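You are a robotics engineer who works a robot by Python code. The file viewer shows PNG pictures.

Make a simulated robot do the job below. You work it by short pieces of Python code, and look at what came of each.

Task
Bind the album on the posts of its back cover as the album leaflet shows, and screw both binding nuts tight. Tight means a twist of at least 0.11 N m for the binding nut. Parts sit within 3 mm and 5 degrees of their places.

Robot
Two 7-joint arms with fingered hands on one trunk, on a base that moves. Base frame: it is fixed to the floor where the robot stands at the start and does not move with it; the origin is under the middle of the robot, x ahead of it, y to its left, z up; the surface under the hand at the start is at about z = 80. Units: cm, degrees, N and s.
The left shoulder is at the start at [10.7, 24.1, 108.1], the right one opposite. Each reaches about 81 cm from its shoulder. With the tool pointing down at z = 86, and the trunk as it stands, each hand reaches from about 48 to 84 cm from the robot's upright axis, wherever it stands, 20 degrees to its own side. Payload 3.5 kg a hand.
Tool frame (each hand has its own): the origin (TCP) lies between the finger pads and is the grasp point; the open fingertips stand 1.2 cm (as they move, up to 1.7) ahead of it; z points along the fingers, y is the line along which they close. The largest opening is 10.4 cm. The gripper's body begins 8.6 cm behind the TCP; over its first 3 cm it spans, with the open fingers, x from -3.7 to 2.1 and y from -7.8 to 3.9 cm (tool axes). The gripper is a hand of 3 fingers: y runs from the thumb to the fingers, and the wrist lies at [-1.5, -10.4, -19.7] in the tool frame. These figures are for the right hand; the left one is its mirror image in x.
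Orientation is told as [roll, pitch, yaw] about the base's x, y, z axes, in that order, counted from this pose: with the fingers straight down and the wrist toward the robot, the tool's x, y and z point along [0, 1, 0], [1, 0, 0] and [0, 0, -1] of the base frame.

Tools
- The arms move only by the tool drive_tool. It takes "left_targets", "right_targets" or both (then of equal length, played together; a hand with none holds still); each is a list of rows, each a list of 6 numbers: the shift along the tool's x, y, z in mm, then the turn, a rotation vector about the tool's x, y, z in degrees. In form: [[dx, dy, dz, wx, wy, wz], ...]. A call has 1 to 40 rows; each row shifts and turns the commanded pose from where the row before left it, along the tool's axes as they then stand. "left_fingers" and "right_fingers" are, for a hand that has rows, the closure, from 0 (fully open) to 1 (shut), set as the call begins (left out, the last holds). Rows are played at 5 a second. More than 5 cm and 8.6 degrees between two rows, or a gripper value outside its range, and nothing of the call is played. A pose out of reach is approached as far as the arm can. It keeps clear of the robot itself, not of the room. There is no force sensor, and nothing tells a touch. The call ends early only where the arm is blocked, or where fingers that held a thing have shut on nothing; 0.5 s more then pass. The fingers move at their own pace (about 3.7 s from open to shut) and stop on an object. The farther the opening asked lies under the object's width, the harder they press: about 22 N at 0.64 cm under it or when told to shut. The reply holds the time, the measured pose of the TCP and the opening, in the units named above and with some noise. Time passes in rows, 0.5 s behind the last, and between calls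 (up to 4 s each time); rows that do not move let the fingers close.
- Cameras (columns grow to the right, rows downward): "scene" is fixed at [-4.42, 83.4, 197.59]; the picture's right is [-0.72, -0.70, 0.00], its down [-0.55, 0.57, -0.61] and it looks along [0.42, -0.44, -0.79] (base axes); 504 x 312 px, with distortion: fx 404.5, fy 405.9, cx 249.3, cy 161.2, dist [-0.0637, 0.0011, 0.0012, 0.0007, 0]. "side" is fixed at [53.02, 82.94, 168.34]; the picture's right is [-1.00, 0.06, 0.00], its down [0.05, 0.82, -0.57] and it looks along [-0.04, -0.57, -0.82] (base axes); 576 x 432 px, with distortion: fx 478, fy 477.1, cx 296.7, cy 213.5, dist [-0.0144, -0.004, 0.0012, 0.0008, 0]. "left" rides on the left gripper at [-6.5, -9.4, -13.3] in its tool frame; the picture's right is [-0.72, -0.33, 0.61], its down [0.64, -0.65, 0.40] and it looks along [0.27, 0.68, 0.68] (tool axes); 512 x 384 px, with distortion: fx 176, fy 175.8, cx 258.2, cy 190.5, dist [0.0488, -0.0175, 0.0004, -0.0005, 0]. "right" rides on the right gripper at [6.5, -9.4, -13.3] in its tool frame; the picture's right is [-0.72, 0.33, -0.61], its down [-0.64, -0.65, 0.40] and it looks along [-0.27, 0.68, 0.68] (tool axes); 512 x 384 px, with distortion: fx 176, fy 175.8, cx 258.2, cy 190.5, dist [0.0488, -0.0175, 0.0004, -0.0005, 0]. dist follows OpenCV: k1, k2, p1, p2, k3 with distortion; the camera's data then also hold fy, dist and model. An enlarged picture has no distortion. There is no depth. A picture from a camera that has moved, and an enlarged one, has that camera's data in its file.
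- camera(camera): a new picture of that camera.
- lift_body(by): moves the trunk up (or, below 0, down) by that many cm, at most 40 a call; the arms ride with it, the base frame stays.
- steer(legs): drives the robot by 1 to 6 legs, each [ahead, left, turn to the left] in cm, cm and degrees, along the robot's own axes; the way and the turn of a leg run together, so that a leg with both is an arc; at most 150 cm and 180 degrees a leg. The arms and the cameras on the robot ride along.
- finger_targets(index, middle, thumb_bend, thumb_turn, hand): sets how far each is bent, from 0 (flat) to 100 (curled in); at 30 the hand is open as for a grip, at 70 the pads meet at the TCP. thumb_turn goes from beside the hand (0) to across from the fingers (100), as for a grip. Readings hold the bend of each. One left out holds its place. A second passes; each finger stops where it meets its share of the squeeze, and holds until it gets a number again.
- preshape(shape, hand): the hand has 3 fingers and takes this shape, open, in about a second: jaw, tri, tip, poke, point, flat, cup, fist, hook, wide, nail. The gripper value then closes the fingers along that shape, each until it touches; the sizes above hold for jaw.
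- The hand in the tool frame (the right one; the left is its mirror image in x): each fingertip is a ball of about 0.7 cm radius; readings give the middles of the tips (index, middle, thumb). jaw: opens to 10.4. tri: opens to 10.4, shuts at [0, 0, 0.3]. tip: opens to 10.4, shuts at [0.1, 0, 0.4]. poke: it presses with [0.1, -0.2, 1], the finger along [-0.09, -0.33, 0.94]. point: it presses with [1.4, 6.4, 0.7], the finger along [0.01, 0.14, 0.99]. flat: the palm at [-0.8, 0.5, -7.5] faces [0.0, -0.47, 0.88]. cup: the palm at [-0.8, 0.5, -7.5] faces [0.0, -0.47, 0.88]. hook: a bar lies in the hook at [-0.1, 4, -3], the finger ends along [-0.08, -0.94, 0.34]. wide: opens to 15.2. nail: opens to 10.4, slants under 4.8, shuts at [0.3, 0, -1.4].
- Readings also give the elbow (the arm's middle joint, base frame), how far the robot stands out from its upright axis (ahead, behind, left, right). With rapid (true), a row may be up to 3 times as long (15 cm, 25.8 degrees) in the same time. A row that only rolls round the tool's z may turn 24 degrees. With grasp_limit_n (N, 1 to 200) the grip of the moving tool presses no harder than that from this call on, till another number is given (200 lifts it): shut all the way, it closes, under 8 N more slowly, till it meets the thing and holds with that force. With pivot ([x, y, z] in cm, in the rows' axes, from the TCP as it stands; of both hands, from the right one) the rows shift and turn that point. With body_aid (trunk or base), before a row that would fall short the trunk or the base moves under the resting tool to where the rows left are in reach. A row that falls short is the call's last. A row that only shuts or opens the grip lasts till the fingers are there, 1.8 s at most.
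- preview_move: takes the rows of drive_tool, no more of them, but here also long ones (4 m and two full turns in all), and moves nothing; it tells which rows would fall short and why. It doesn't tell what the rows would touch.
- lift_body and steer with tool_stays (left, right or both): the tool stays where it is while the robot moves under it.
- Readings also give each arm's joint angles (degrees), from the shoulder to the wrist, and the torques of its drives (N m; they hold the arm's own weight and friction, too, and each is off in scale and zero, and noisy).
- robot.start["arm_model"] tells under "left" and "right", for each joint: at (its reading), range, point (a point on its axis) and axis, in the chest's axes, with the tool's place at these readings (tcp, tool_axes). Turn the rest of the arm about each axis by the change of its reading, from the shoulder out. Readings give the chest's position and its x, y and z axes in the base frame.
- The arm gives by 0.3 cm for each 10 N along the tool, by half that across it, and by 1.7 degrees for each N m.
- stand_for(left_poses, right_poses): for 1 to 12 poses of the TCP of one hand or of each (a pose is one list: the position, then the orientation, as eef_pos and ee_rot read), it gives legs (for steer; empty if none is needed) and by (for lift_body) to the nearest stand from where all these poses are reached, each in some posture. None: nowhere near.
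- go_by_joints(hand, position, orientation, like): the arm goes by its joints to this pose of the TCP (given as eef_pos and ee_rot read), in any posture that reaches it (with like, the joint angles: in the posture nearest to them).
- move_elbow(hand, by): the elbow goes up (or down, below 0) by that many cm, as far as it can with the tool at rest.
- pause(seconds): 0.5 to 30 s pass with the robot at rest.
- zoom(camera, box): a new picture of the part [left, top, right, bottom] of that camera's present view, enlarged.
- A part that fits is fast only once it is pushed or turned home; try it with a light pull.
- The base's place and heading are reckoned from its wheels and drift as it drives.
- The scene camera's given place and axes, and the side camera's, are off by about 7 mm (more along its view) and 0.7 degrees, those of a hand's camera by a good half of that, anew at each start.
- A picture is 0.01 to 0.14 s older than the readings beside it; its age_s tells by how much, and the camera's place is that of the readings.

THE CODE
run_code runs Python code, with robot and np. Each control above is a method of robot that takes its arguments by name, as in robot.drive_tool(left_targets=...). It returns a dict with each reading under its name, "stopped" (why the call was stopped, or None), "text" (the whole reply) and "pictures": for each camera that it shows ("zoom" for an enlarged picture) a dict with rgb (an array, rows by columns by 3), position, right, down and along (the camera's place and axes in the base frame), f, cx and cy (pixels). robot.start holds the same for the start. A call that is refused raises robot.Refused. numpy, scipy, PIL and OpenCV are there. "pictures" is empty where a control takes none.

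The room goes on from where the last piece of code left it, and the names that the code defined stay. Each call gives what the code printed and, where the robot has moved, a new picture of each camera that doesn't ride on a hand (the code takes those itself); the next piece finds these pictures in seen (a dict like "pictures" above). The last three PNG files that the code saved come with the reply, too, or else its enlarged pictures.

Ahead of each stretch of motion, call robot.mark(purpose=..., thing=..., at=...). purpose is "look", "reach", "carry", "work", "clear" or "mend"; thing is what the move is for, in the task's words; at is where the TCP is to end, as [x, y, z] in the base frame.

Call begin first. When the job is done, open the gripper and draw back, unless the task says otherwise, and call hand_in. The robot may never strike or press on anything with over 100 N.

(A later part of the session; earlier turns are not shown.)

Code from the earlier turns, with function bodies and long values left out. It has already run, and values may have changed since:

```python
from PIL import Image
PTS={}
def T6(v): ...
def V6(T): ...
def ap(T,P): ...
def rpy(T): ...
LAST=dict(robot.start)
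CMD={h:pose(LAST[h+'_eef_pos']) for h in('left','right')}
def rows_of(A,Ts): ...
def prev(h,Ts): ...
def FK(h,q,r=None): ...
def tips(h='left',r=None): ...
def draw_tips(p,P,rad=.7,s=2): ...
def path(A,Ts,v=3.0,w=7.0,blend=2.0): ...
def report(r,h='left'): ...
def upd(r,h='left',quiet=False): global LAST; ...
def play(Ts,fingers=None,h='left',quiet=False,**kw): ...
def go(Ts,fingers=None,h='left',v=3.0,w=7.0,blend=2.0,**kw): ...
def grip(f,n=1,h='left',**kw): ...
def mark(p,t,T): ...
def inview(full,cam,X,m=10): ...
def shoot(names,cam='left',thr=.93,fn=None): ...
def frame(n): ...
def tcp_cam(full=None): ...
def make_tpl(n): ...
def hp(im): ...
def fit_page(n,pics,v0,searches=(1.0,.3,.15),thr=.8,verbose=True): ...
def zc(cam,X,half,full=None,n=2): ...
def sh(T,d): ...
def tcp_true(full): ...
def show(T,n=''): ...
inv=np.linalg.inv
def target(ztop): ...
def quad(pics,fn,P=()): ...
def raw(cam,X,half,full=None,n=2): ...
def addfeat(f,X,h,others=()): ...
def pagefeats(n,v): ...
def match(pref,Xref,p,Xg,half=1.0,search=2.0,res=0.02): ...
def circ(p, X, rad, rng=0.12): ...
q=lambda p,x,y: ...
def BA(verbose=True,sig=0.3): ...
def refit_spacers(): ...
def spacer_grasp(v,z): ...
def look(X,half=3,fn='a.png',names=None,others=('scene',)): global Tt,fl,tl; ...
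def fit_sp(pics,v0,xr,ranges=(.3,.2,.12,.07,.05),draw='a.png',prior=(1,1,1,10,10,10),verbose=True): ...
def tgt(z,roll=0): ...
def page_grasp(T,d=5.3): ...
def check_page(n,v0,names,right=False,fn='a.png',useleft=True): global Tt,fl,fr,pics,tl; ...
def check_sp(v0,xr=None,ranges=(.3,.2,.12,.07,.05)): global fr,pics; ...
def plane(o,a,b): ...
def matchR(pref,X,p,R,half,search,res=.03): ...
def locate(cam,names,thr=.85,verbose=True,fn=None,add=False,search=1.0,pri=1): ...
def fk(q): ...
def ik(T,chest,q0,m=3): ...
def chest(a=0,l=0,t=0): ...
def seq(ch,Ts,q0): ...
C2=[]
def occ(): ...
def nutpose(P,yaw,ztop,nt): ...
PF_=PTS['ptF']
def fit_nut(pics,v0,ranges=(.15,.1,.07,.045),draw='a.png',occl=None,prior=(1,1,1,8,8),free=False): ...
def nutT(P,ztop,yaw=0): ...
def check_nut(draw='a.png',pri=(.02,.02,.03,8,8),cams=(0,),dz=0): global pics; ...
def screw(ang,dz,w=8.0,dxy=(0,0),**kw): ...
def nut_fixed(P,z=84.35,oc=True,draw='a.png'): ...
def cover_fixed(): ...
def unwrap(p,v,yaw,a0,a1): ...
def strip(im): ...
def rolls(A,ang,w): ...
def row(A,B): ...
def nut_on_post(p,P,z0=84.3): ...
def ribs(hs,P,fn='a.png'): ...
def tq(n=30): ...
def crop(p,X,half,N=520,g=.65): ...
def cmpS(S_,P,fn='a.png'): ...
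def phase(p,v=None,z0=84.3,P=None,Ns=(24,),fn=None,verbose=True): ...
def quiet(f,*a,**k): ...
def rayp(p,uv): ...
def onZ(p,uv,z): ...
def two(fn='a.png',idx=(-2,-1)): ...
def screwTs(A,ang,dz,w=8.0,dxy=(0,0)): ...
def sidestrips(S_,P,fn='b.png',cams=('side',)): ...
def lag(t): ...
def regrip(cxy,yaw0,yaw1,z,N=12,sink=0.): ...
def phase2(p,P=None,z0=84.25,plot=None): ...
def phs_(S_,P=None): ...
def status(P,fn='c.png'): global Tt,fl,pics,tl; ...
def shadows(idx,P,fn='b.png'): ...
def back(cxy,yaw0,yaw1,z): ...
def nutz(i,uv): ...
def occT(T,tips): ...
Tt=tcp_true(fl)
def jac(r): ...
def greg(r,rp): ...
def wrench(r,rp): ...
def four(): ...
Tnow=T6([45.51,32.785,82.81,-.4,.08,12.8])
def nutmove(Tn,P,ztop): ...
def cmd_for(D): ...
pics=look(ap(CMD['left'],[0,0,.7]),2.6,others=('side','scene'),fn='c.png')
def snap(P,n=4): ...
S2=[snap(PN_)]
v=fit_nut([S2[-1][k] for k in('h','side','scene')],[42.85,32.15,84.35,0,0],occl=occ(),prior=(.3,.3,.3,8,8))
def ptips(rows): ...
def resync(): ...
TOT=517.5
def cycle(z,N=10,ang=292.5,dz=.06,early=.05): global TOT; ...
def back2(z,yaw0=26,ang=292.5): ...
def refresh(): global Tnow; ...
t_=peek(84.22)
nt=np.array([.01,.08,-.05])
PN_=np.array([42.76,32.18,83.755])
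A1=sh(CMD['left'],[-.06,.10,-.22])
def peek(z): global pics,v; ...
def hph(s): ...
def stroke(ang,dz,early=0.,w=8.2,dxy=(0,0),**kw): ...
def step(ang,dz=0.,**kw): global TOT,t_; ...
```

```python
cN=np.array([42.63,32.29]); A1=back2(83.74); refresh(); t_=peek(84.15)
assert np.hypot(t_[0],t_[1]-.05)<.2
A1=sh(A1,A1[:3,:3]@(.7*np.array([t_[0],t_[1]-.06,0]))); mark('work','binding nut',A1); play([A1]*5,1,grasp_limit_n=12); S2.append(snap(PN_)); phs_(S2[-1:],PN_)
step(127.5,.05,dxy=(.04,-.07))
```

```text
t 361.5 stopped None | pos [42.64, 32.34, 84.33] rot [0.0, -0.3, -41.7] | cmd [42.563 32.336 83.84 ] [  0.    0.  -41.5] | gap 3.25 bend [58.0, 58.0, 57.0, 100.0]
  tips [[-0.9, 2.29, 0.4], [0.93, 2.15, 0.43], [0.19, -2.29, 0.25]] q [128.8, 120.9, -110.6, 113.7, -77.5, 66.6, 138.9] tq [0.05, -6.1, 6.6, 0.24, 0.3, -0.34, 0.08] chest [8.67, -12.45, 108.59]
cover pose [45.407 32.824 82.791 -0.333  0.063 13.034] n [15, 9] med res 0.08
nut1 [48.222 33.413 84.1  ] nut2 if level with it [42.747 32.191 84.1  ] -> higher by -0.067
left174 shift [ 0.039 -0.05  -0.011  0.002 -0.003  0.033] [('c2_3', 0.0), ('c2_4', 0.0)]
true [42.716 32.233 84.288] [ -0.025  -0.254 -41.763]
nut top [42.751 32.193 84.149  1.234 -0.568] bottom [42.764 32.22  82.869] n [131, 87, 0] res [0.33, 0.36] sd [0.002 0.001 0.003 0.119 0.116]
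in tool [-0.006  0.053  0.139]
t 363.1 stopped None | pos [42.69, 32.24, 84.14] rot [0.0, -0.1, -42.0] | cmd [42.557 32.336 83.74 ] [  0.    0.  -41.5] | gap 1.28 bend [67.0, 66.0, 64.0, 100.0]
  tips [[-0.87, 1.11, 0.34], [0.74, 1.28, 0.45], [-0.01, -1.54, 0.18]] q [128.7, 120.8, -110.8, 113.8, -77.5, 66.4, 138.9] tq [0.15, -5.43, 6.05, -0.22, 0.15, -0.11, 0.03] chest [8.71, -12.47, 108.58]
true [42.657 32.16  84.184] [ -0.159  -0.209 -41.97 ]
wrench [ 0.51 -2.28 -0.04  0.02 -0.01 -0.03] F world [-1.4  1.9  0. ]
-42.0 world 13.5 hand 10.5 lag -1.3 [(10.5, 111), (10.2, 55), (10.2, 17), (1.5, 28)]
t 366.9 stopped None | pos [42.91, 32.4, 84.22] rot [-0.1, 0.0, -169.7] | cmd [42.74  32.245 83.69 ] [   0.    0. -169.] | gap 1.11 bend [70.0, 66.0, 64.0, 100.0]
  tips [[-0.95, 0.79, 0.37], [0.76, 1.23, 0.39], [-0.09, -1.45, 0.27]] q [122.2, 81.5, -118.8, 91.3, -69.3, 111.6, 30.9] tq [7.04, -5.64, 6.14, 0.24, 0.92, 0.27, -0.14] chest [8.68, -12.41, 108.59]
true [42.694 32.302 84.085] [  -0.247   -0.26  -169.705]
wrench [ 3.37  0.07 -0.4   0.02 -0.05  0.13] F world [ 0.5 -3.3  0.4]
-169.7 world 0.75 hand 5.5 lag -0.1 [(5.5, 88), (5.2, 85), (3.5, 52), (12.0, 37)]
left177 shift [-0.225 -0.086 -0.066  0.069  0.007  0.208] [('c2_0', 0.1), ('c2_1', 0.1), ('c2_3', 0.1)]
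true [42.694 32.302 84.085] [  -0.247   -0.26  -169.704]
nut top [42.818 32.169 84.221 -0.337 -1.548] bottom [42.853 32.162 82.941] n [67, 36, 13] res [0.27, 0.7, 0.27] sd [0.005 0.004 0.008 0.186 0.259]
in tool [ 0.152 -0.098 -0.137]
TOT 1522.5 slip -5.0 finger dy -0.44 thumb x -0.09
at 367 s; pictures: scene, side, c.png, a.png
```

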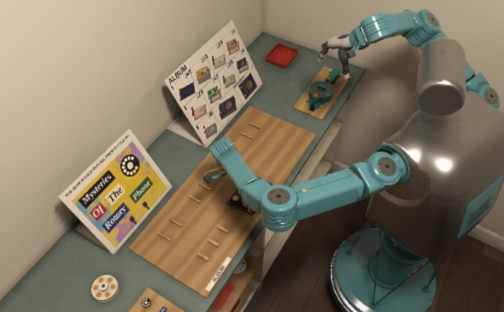

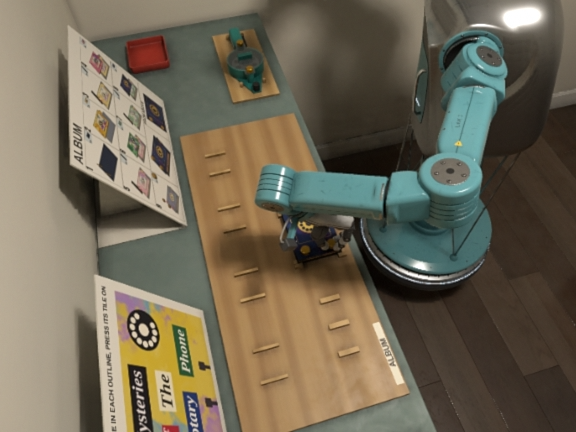

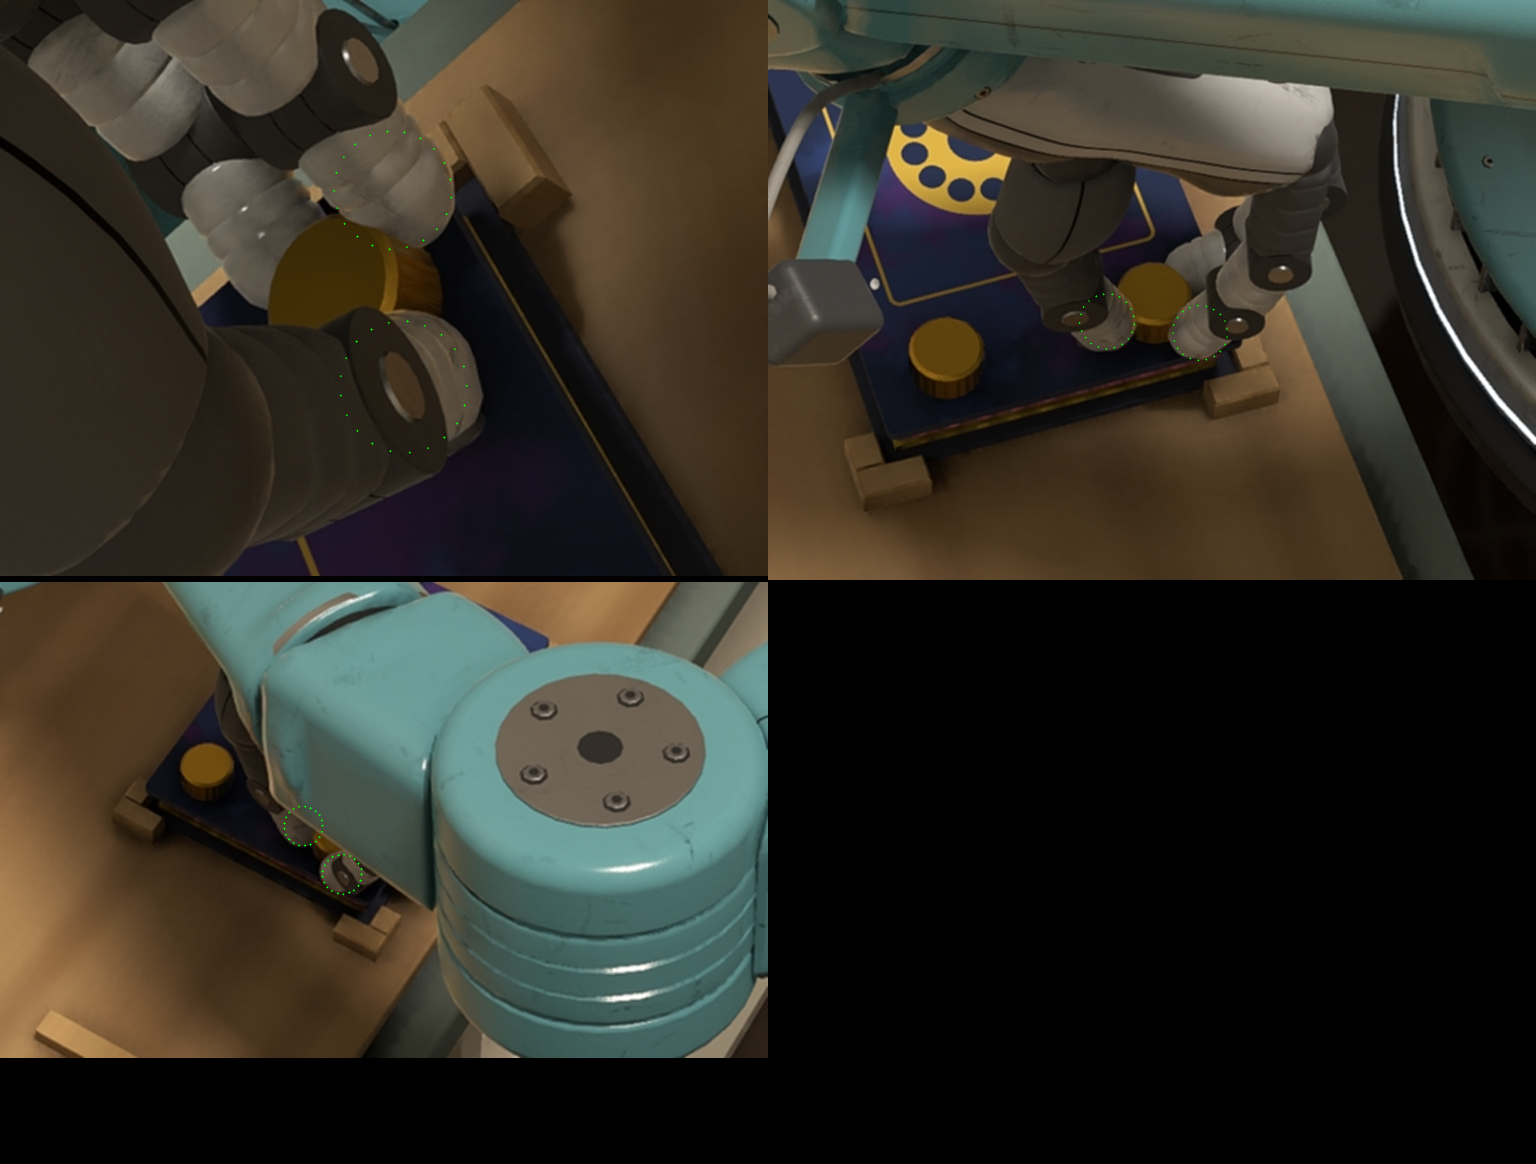

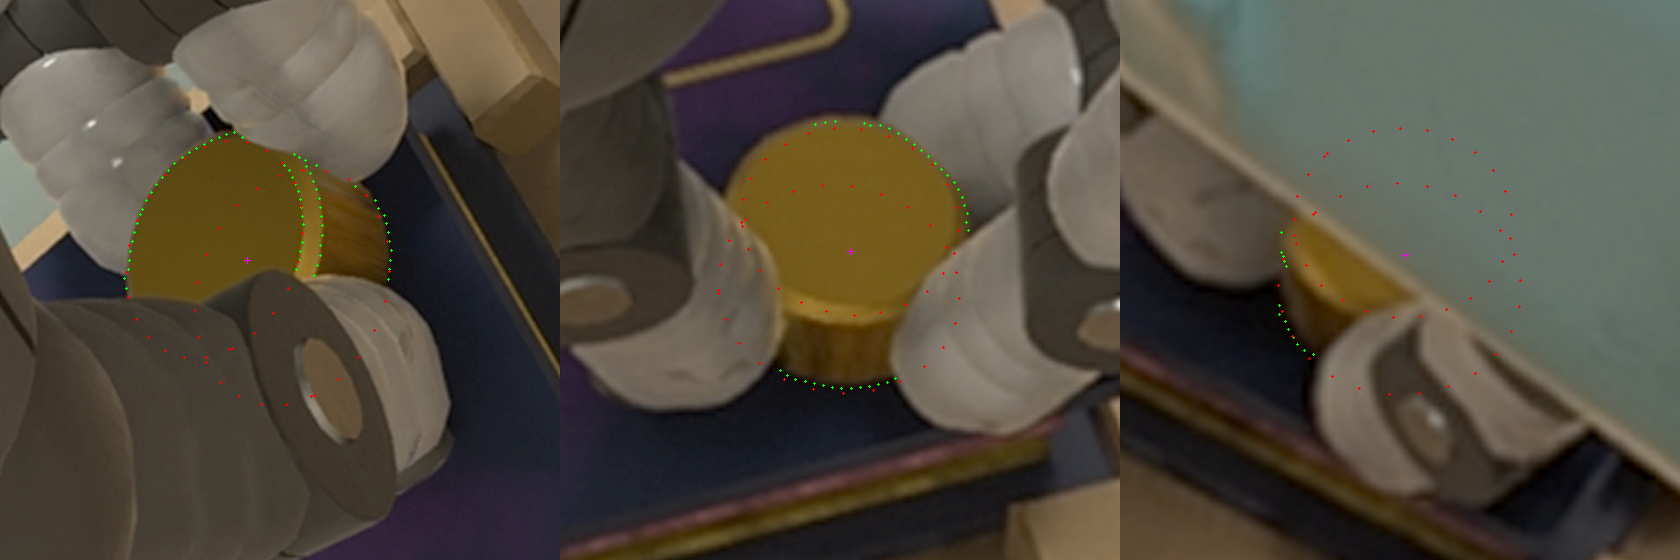

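```python
step(52.5,.0,early=.13,dxy=(0,-.04)); cmpS(S2[-2:],PN_,'b.png')
```

```text
t 368.8 stopped None | pos [42.81, 32.25, 84.11] rot [0.1, -0.2, 137.9] | cmd [42.73  32.135 83.56 ] [  0.    0.  138.5] | gap 1.02 bend [68.0, 67.0, 64.0, 100.0]
  tips [[-1.0, 0.94, 0.42], [0.84, 1.13, 0.36], [-0.11, -1.42, 0.31]] q [125.2, 81.7, -121.7, 111.1, -93.4, 116.0, -3.9] tq [7.07, -4.42, 5.63, 0.05, 0.4, 0.95, -0.16] chest [8.71, -12.42, 108.58]
true [42.722 32.217 84.067] [  0.045  -0.297 137.945]
wrench [ 2.29  0.45 -2.41  0.02  0.    0.18] F world [-1.9 -1.4  2.4]
137.9 world 8.25 hand 5.3 lag 0.7 [(5.3, 106), (5.3, 84), (6.1, 35), (5.6, 28)]
left179 shift [-0.142  0.048  0.023  0.057 -0.02   0.237] [('c2_0', 0.2), ('c2_1', 0.1)]
true [42.722 32.217 84.067] [  0.045  -0.297 137.946]
nut top [42.77  32.161 84.141 -2.341 -0.279] bottom [42.776 32.109 82.862] n [80, 41, 10] res [0.27, 0.81, 0.4] sd [0.004 0.002 0.005 0.201 0.116]
in tool [ 0.009 -0.072 -0.075]
TOT 1575.0 slip -0.2 finger dy -0.19 thumb x -0.11
at 369 s; pictures: scene, side, c.png, a.png, b.png
```

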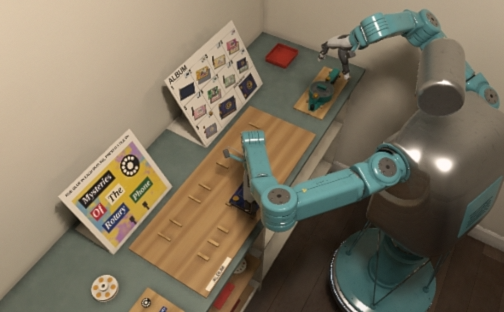

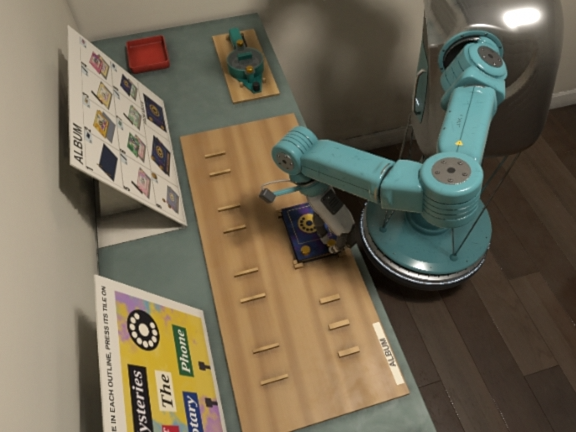

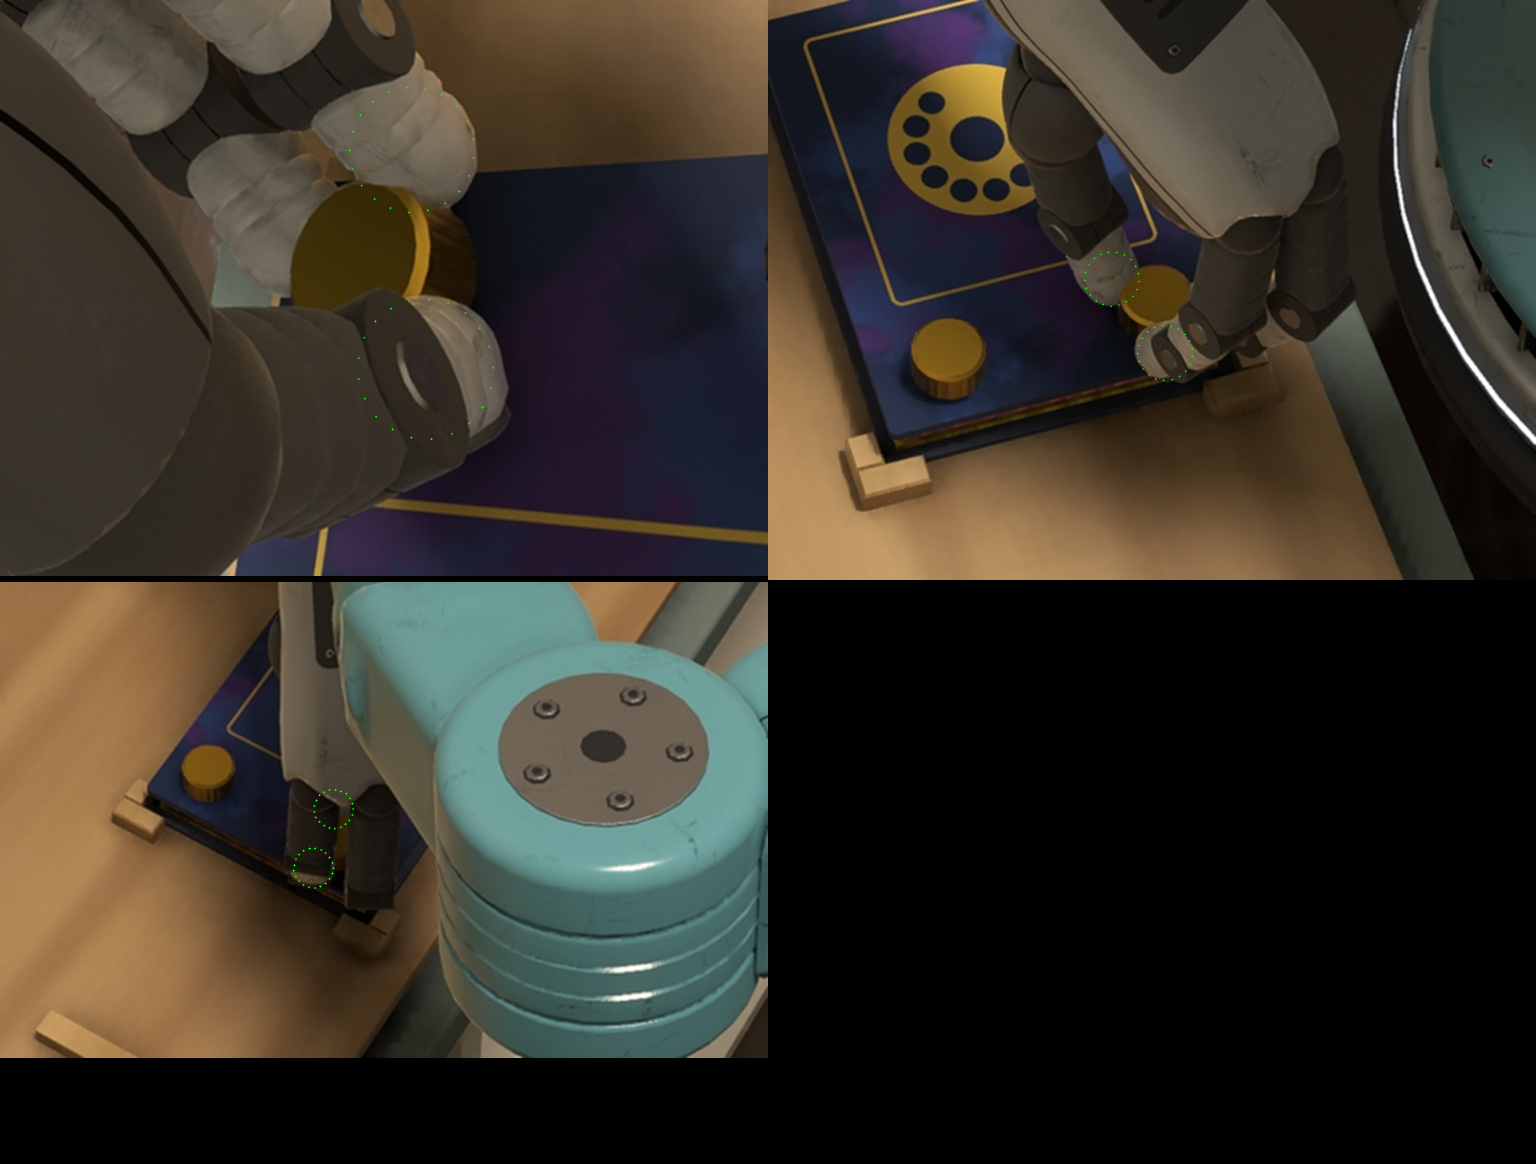

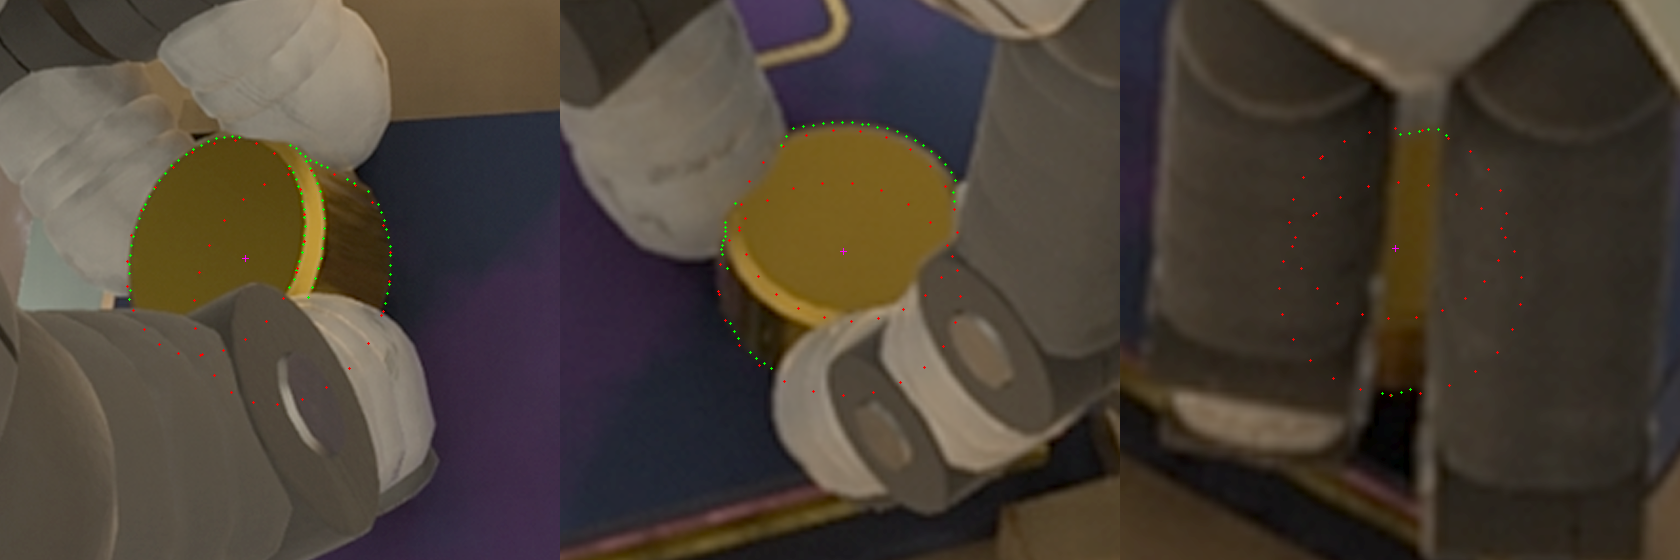

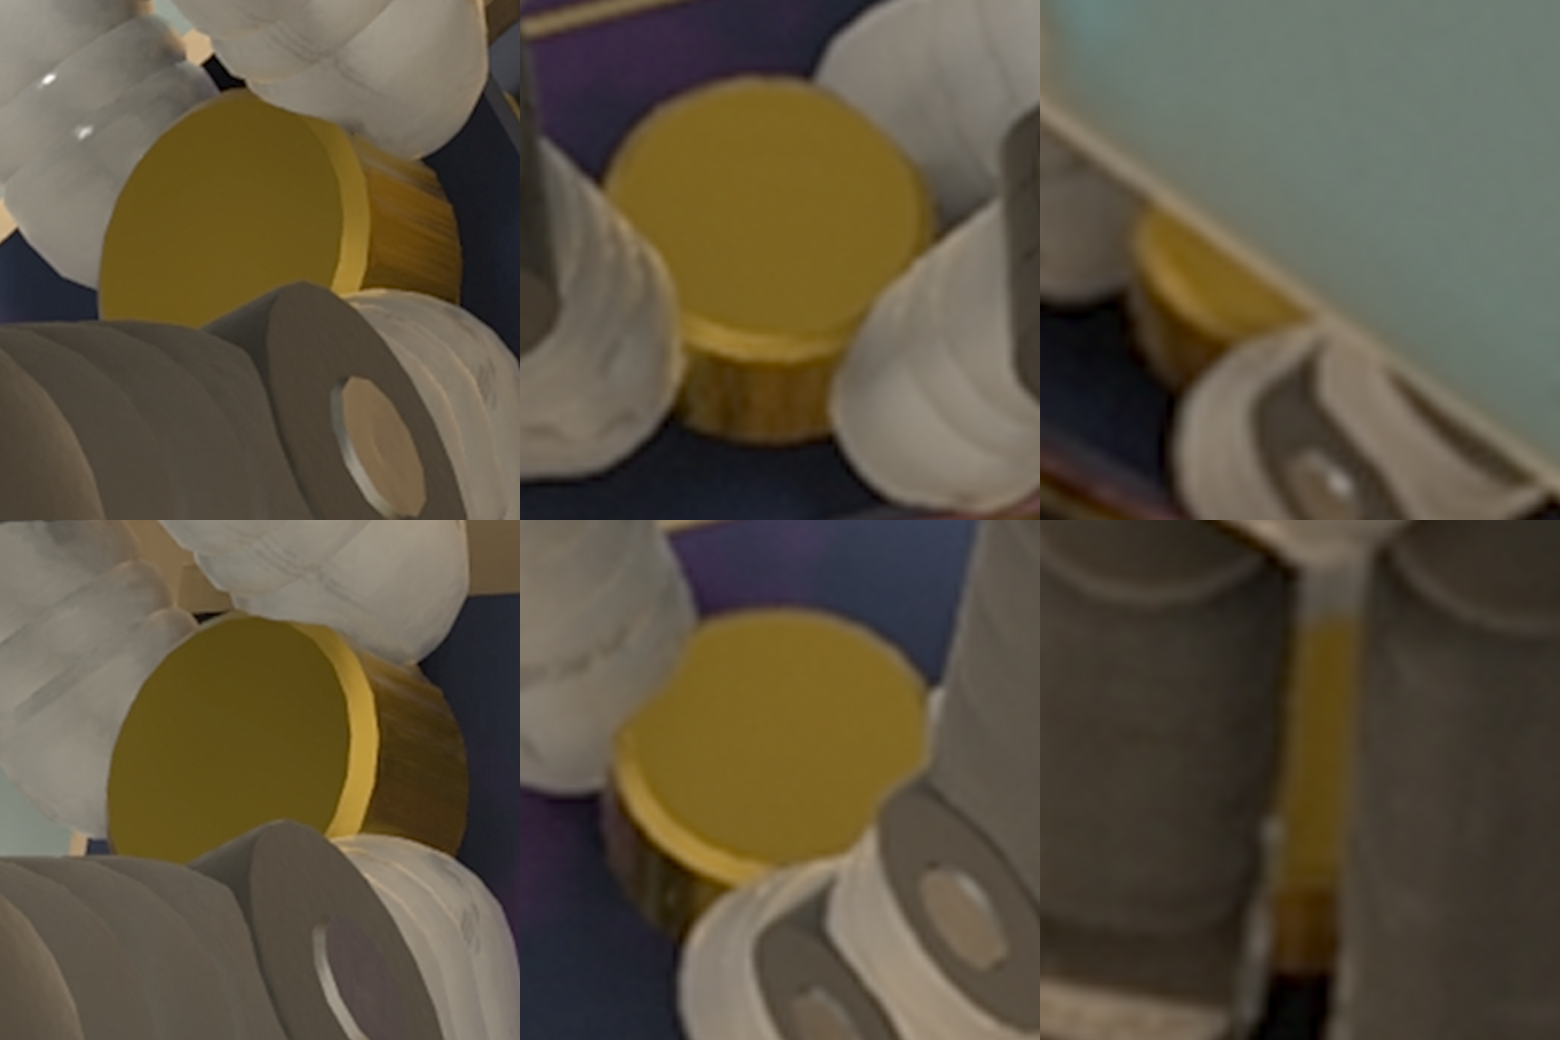

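```python
for k in range(3):
    if not step(37.5,.01): break
cmpS(S2[-2:],PN_,'b.png')
```

```text
t 370.2 stopped None | pos [42.73, 32.01, 84.01] rot [-0.4, -0.1, 100.7] | cmd [42.688 32.104 83.55 ] [  0.   0. 101.] | gap 1.03 bend [67.0, 68.0, 64.0, 100.0]
  tips [[-1.02, 0.97, 0.41], [0.92, 1.08, 0.3], [0.07, -1.44, 0.15]] q [129.2, 89.9, -124.6, 127.9, -116.0, 113.9, -34.0] tq [5.39, -4.72, 5.29, 0.05, -0.26, 0.46, -0.09] chest [8.67, -12.45, 108.58]
true [42.653 32.147 84.062] [ -0.374  -0.222 100.944]
wrench [ 0.55  0.02 -0.71  0.01 -0.02  0.16] F world [-0.6 -0.1  0.7]
100.9 world 10.75 hand 14.8 lag -2.8 [(14.8, 109), (14.6, 94), (2.6, 61), (0.1, 42)]
left181 shift [-0.142  0.097  0.008  0.061 -0.013  0.246] [('c2_0', 0.2), ('c2_1', 0.1)]
true [42.653 32.147 84.062] [ -0.374  -0.222 100.944]
nut top [42.712 32.213 84.027 -0.517 -0.326] bottom [42.719 32.202 82.747] n [87, 0, 22] res [0.18, 0.64] sd [0.005 0.005 0.008 0.164 0.132]
in tool [-0.07   0.054  0.035]
TOT 1612.5 slip -5.5 finger dy -0.11 thumb x 0.07
at 370 s; pictures: scene, side, c.png, a.png, b.png
```

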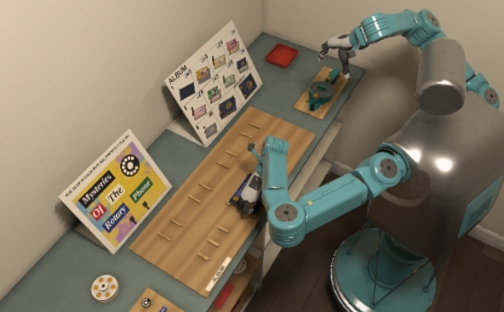

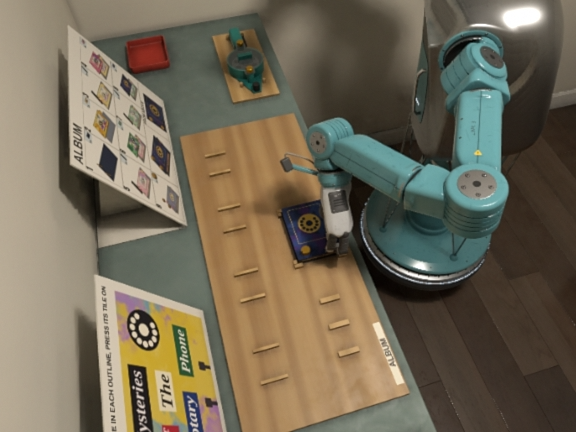

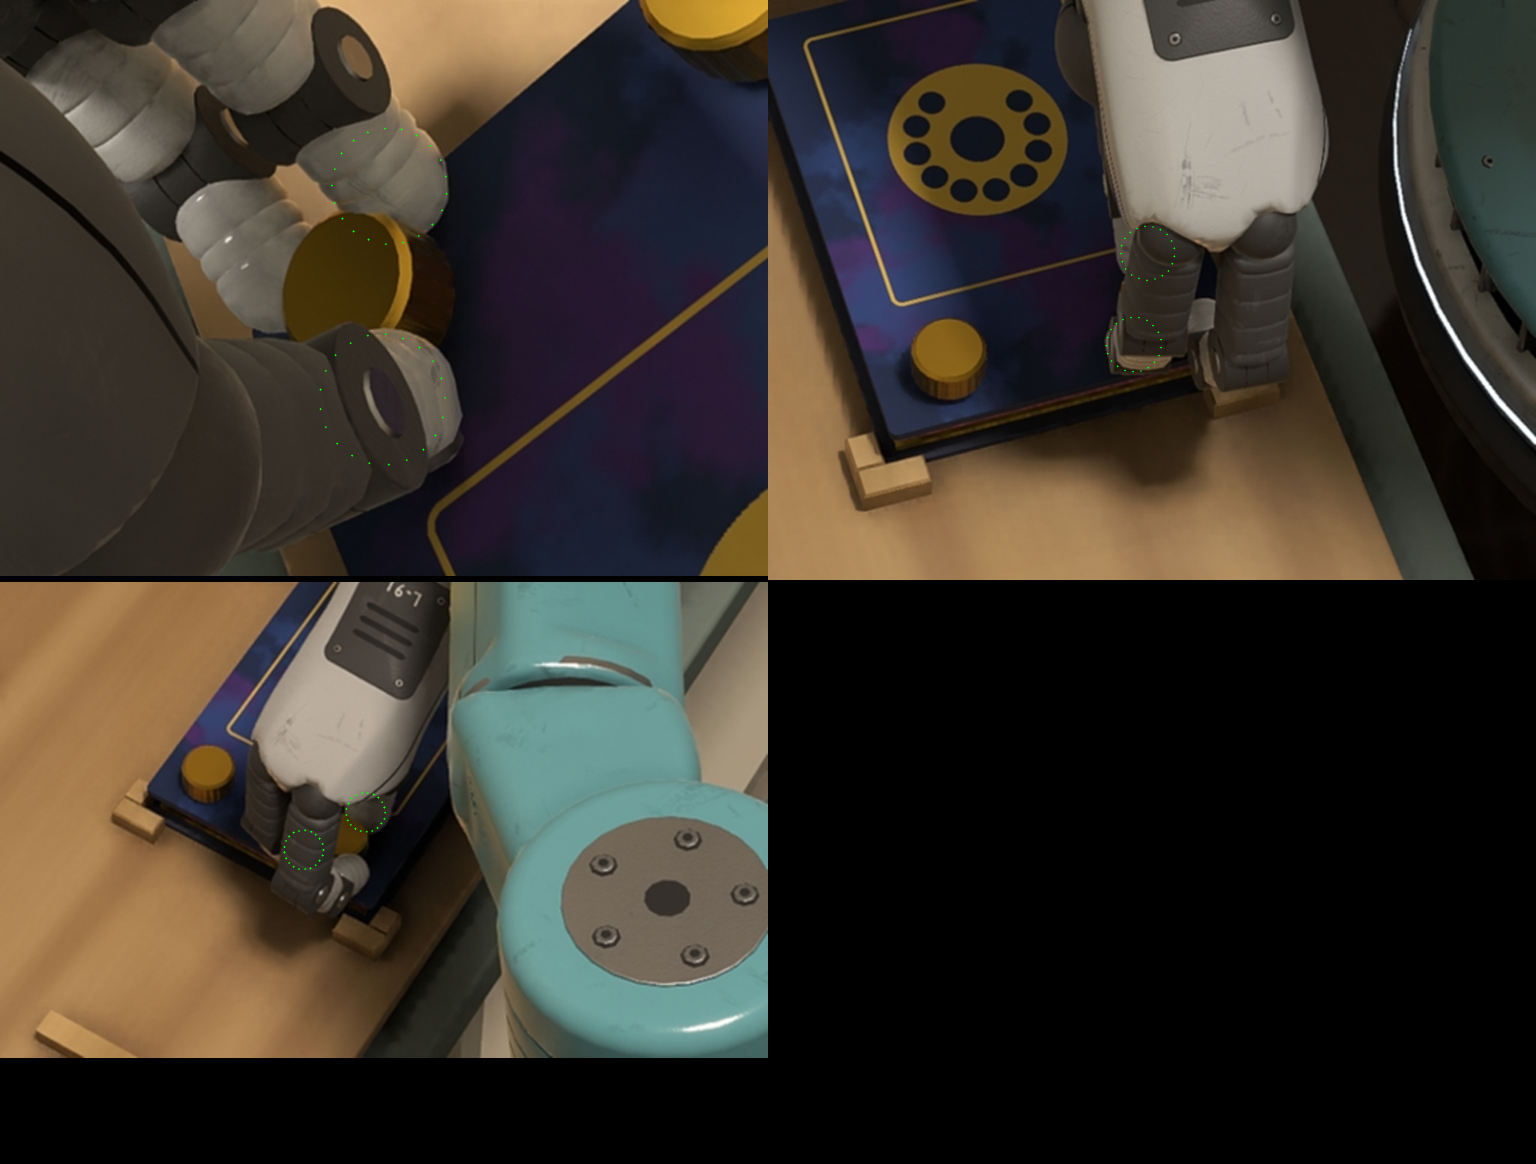

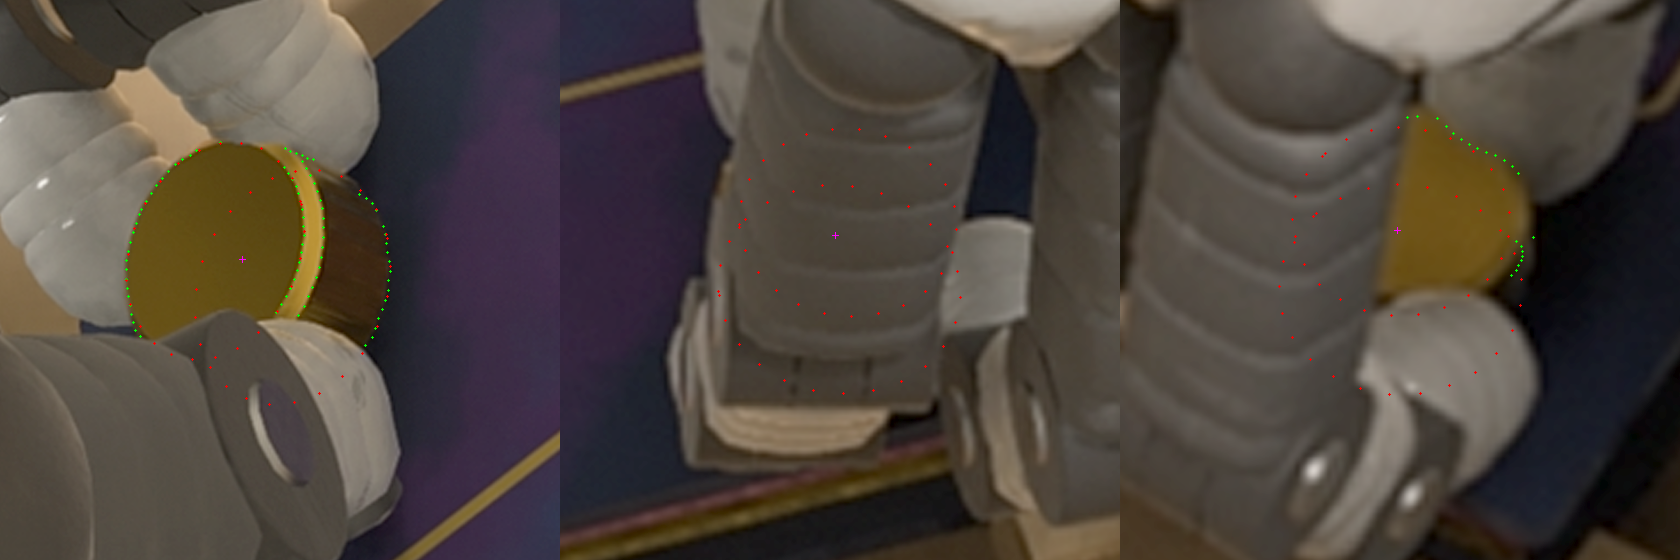

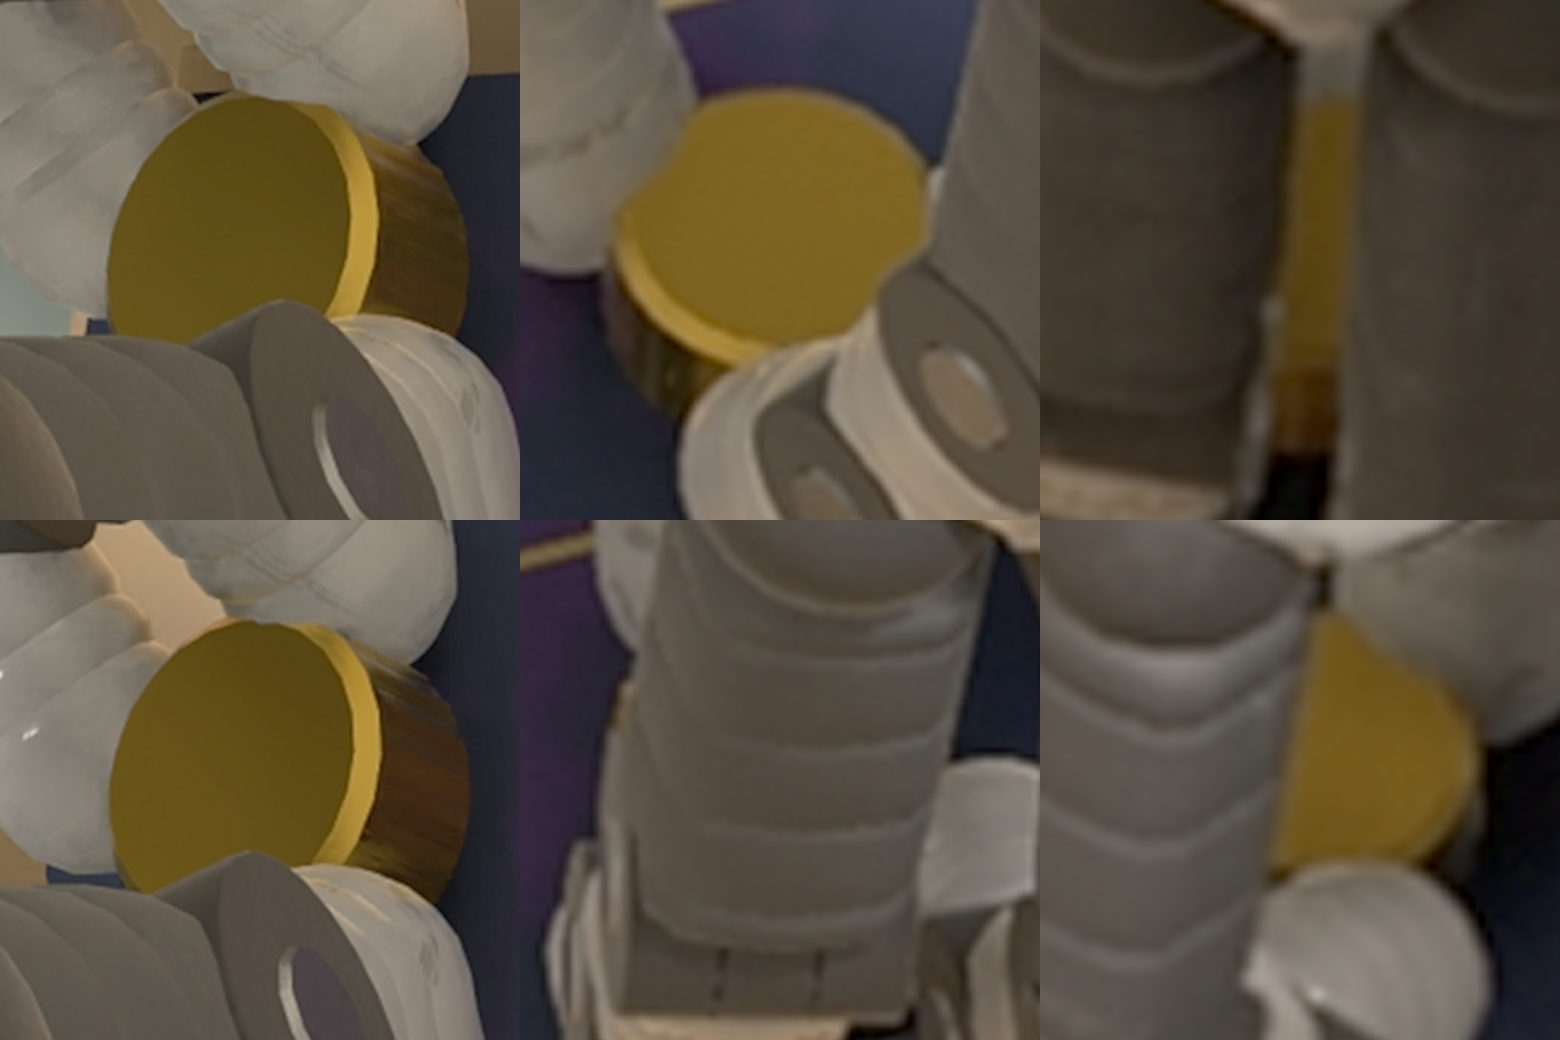

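```python
def twist(ang,n=1,pre=0,dz=0.,dx=0.,**kw):
    global TOT
    A0=CMD['left'].copy(); c=ap(A0,nt+[0,0,.3]); A=sh(A0,dx*A0[:3,0]+[0,0,-dz])
    Ts=[A]*pre+[T6([*c,0,0,-ang*(i+1)/n])@T6([*-c,0,0,0])@A for i in range(n)]
    mark('work','binding nut',Ts[-1]); play(Ts,**kw); TOT+=ang; S2.append(snap(PN_)); phs_(S2[-2:],PN_); peek(84.08)
    Image.fromarray(np.vstack([np.hstack([(255*(s['h']['rgb']/255.)**.6).astype(np.uint8) for s in ss]) for ss in (S2[-4:-2],S2[-2:])])).save('a.png')
twist(7.5,1,2,.05,fingers=1,grasp_limit_n=22)
```

```text
t 371.2 stopped None | pos [42.69, 32.02, 84.0] rot [-0.1, -0.2, 93.2] | cmd [42.678 32.101 83.5  ] [ 0.   0.  93.5] | gap 0.81 bend [67.0, 68.0, 65.0, 100.0]
  tips [[-1.02, 0.97, 0.41], [0.79, 0.97, 0.26], [0.05, -1.34, 0.25]] q [128.6, 92.5, -123.8, 130.8, -120.7, 112.7, -41.5] tq [4.33, -4.98, 5.53, 0.41, -0.14, 0.1, -0.11] chest [8.67, -12.43, 108.58]
true [42.612 32.173 84.049] [-0.149 -0.386 93.269]
wrench [ 0.25 -1.58 -0.41  0.02 -0.01  0.16] F world [-0.2 -1.6  0.4]
100.9 world 10.75 hand 14.8 lag -2.8 [(14.8, 109), (14.6, 94), (2.6, 61), (0.1, 42)]
93.3 world 1.75 hand 13.5 lag -3.9 [(13.2, 113), (13.5, 81), (1.5, 53), (1.0, 28)]
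left183 shift [-0.094  0.112  0.069  0.039 -0.02   0.179] [('c2_0', 0.1), ('c2_1', 0.1)]
true [42.612 32.173 84.05 ] [-0.149 -0.386 93.269]
nut top [42.729 32.203 84.058 -0.628 -0.211] bottom [42.734 32.189 82.779] n [81, 6, 35] res [0.21, 0.61, 0.86] sd [0.003 0.005 0.007 0.174 0.161]
in tool [-0.118  0.024 -0.008]
at 371 s; pictures: scene, side, c.png, a.png
```

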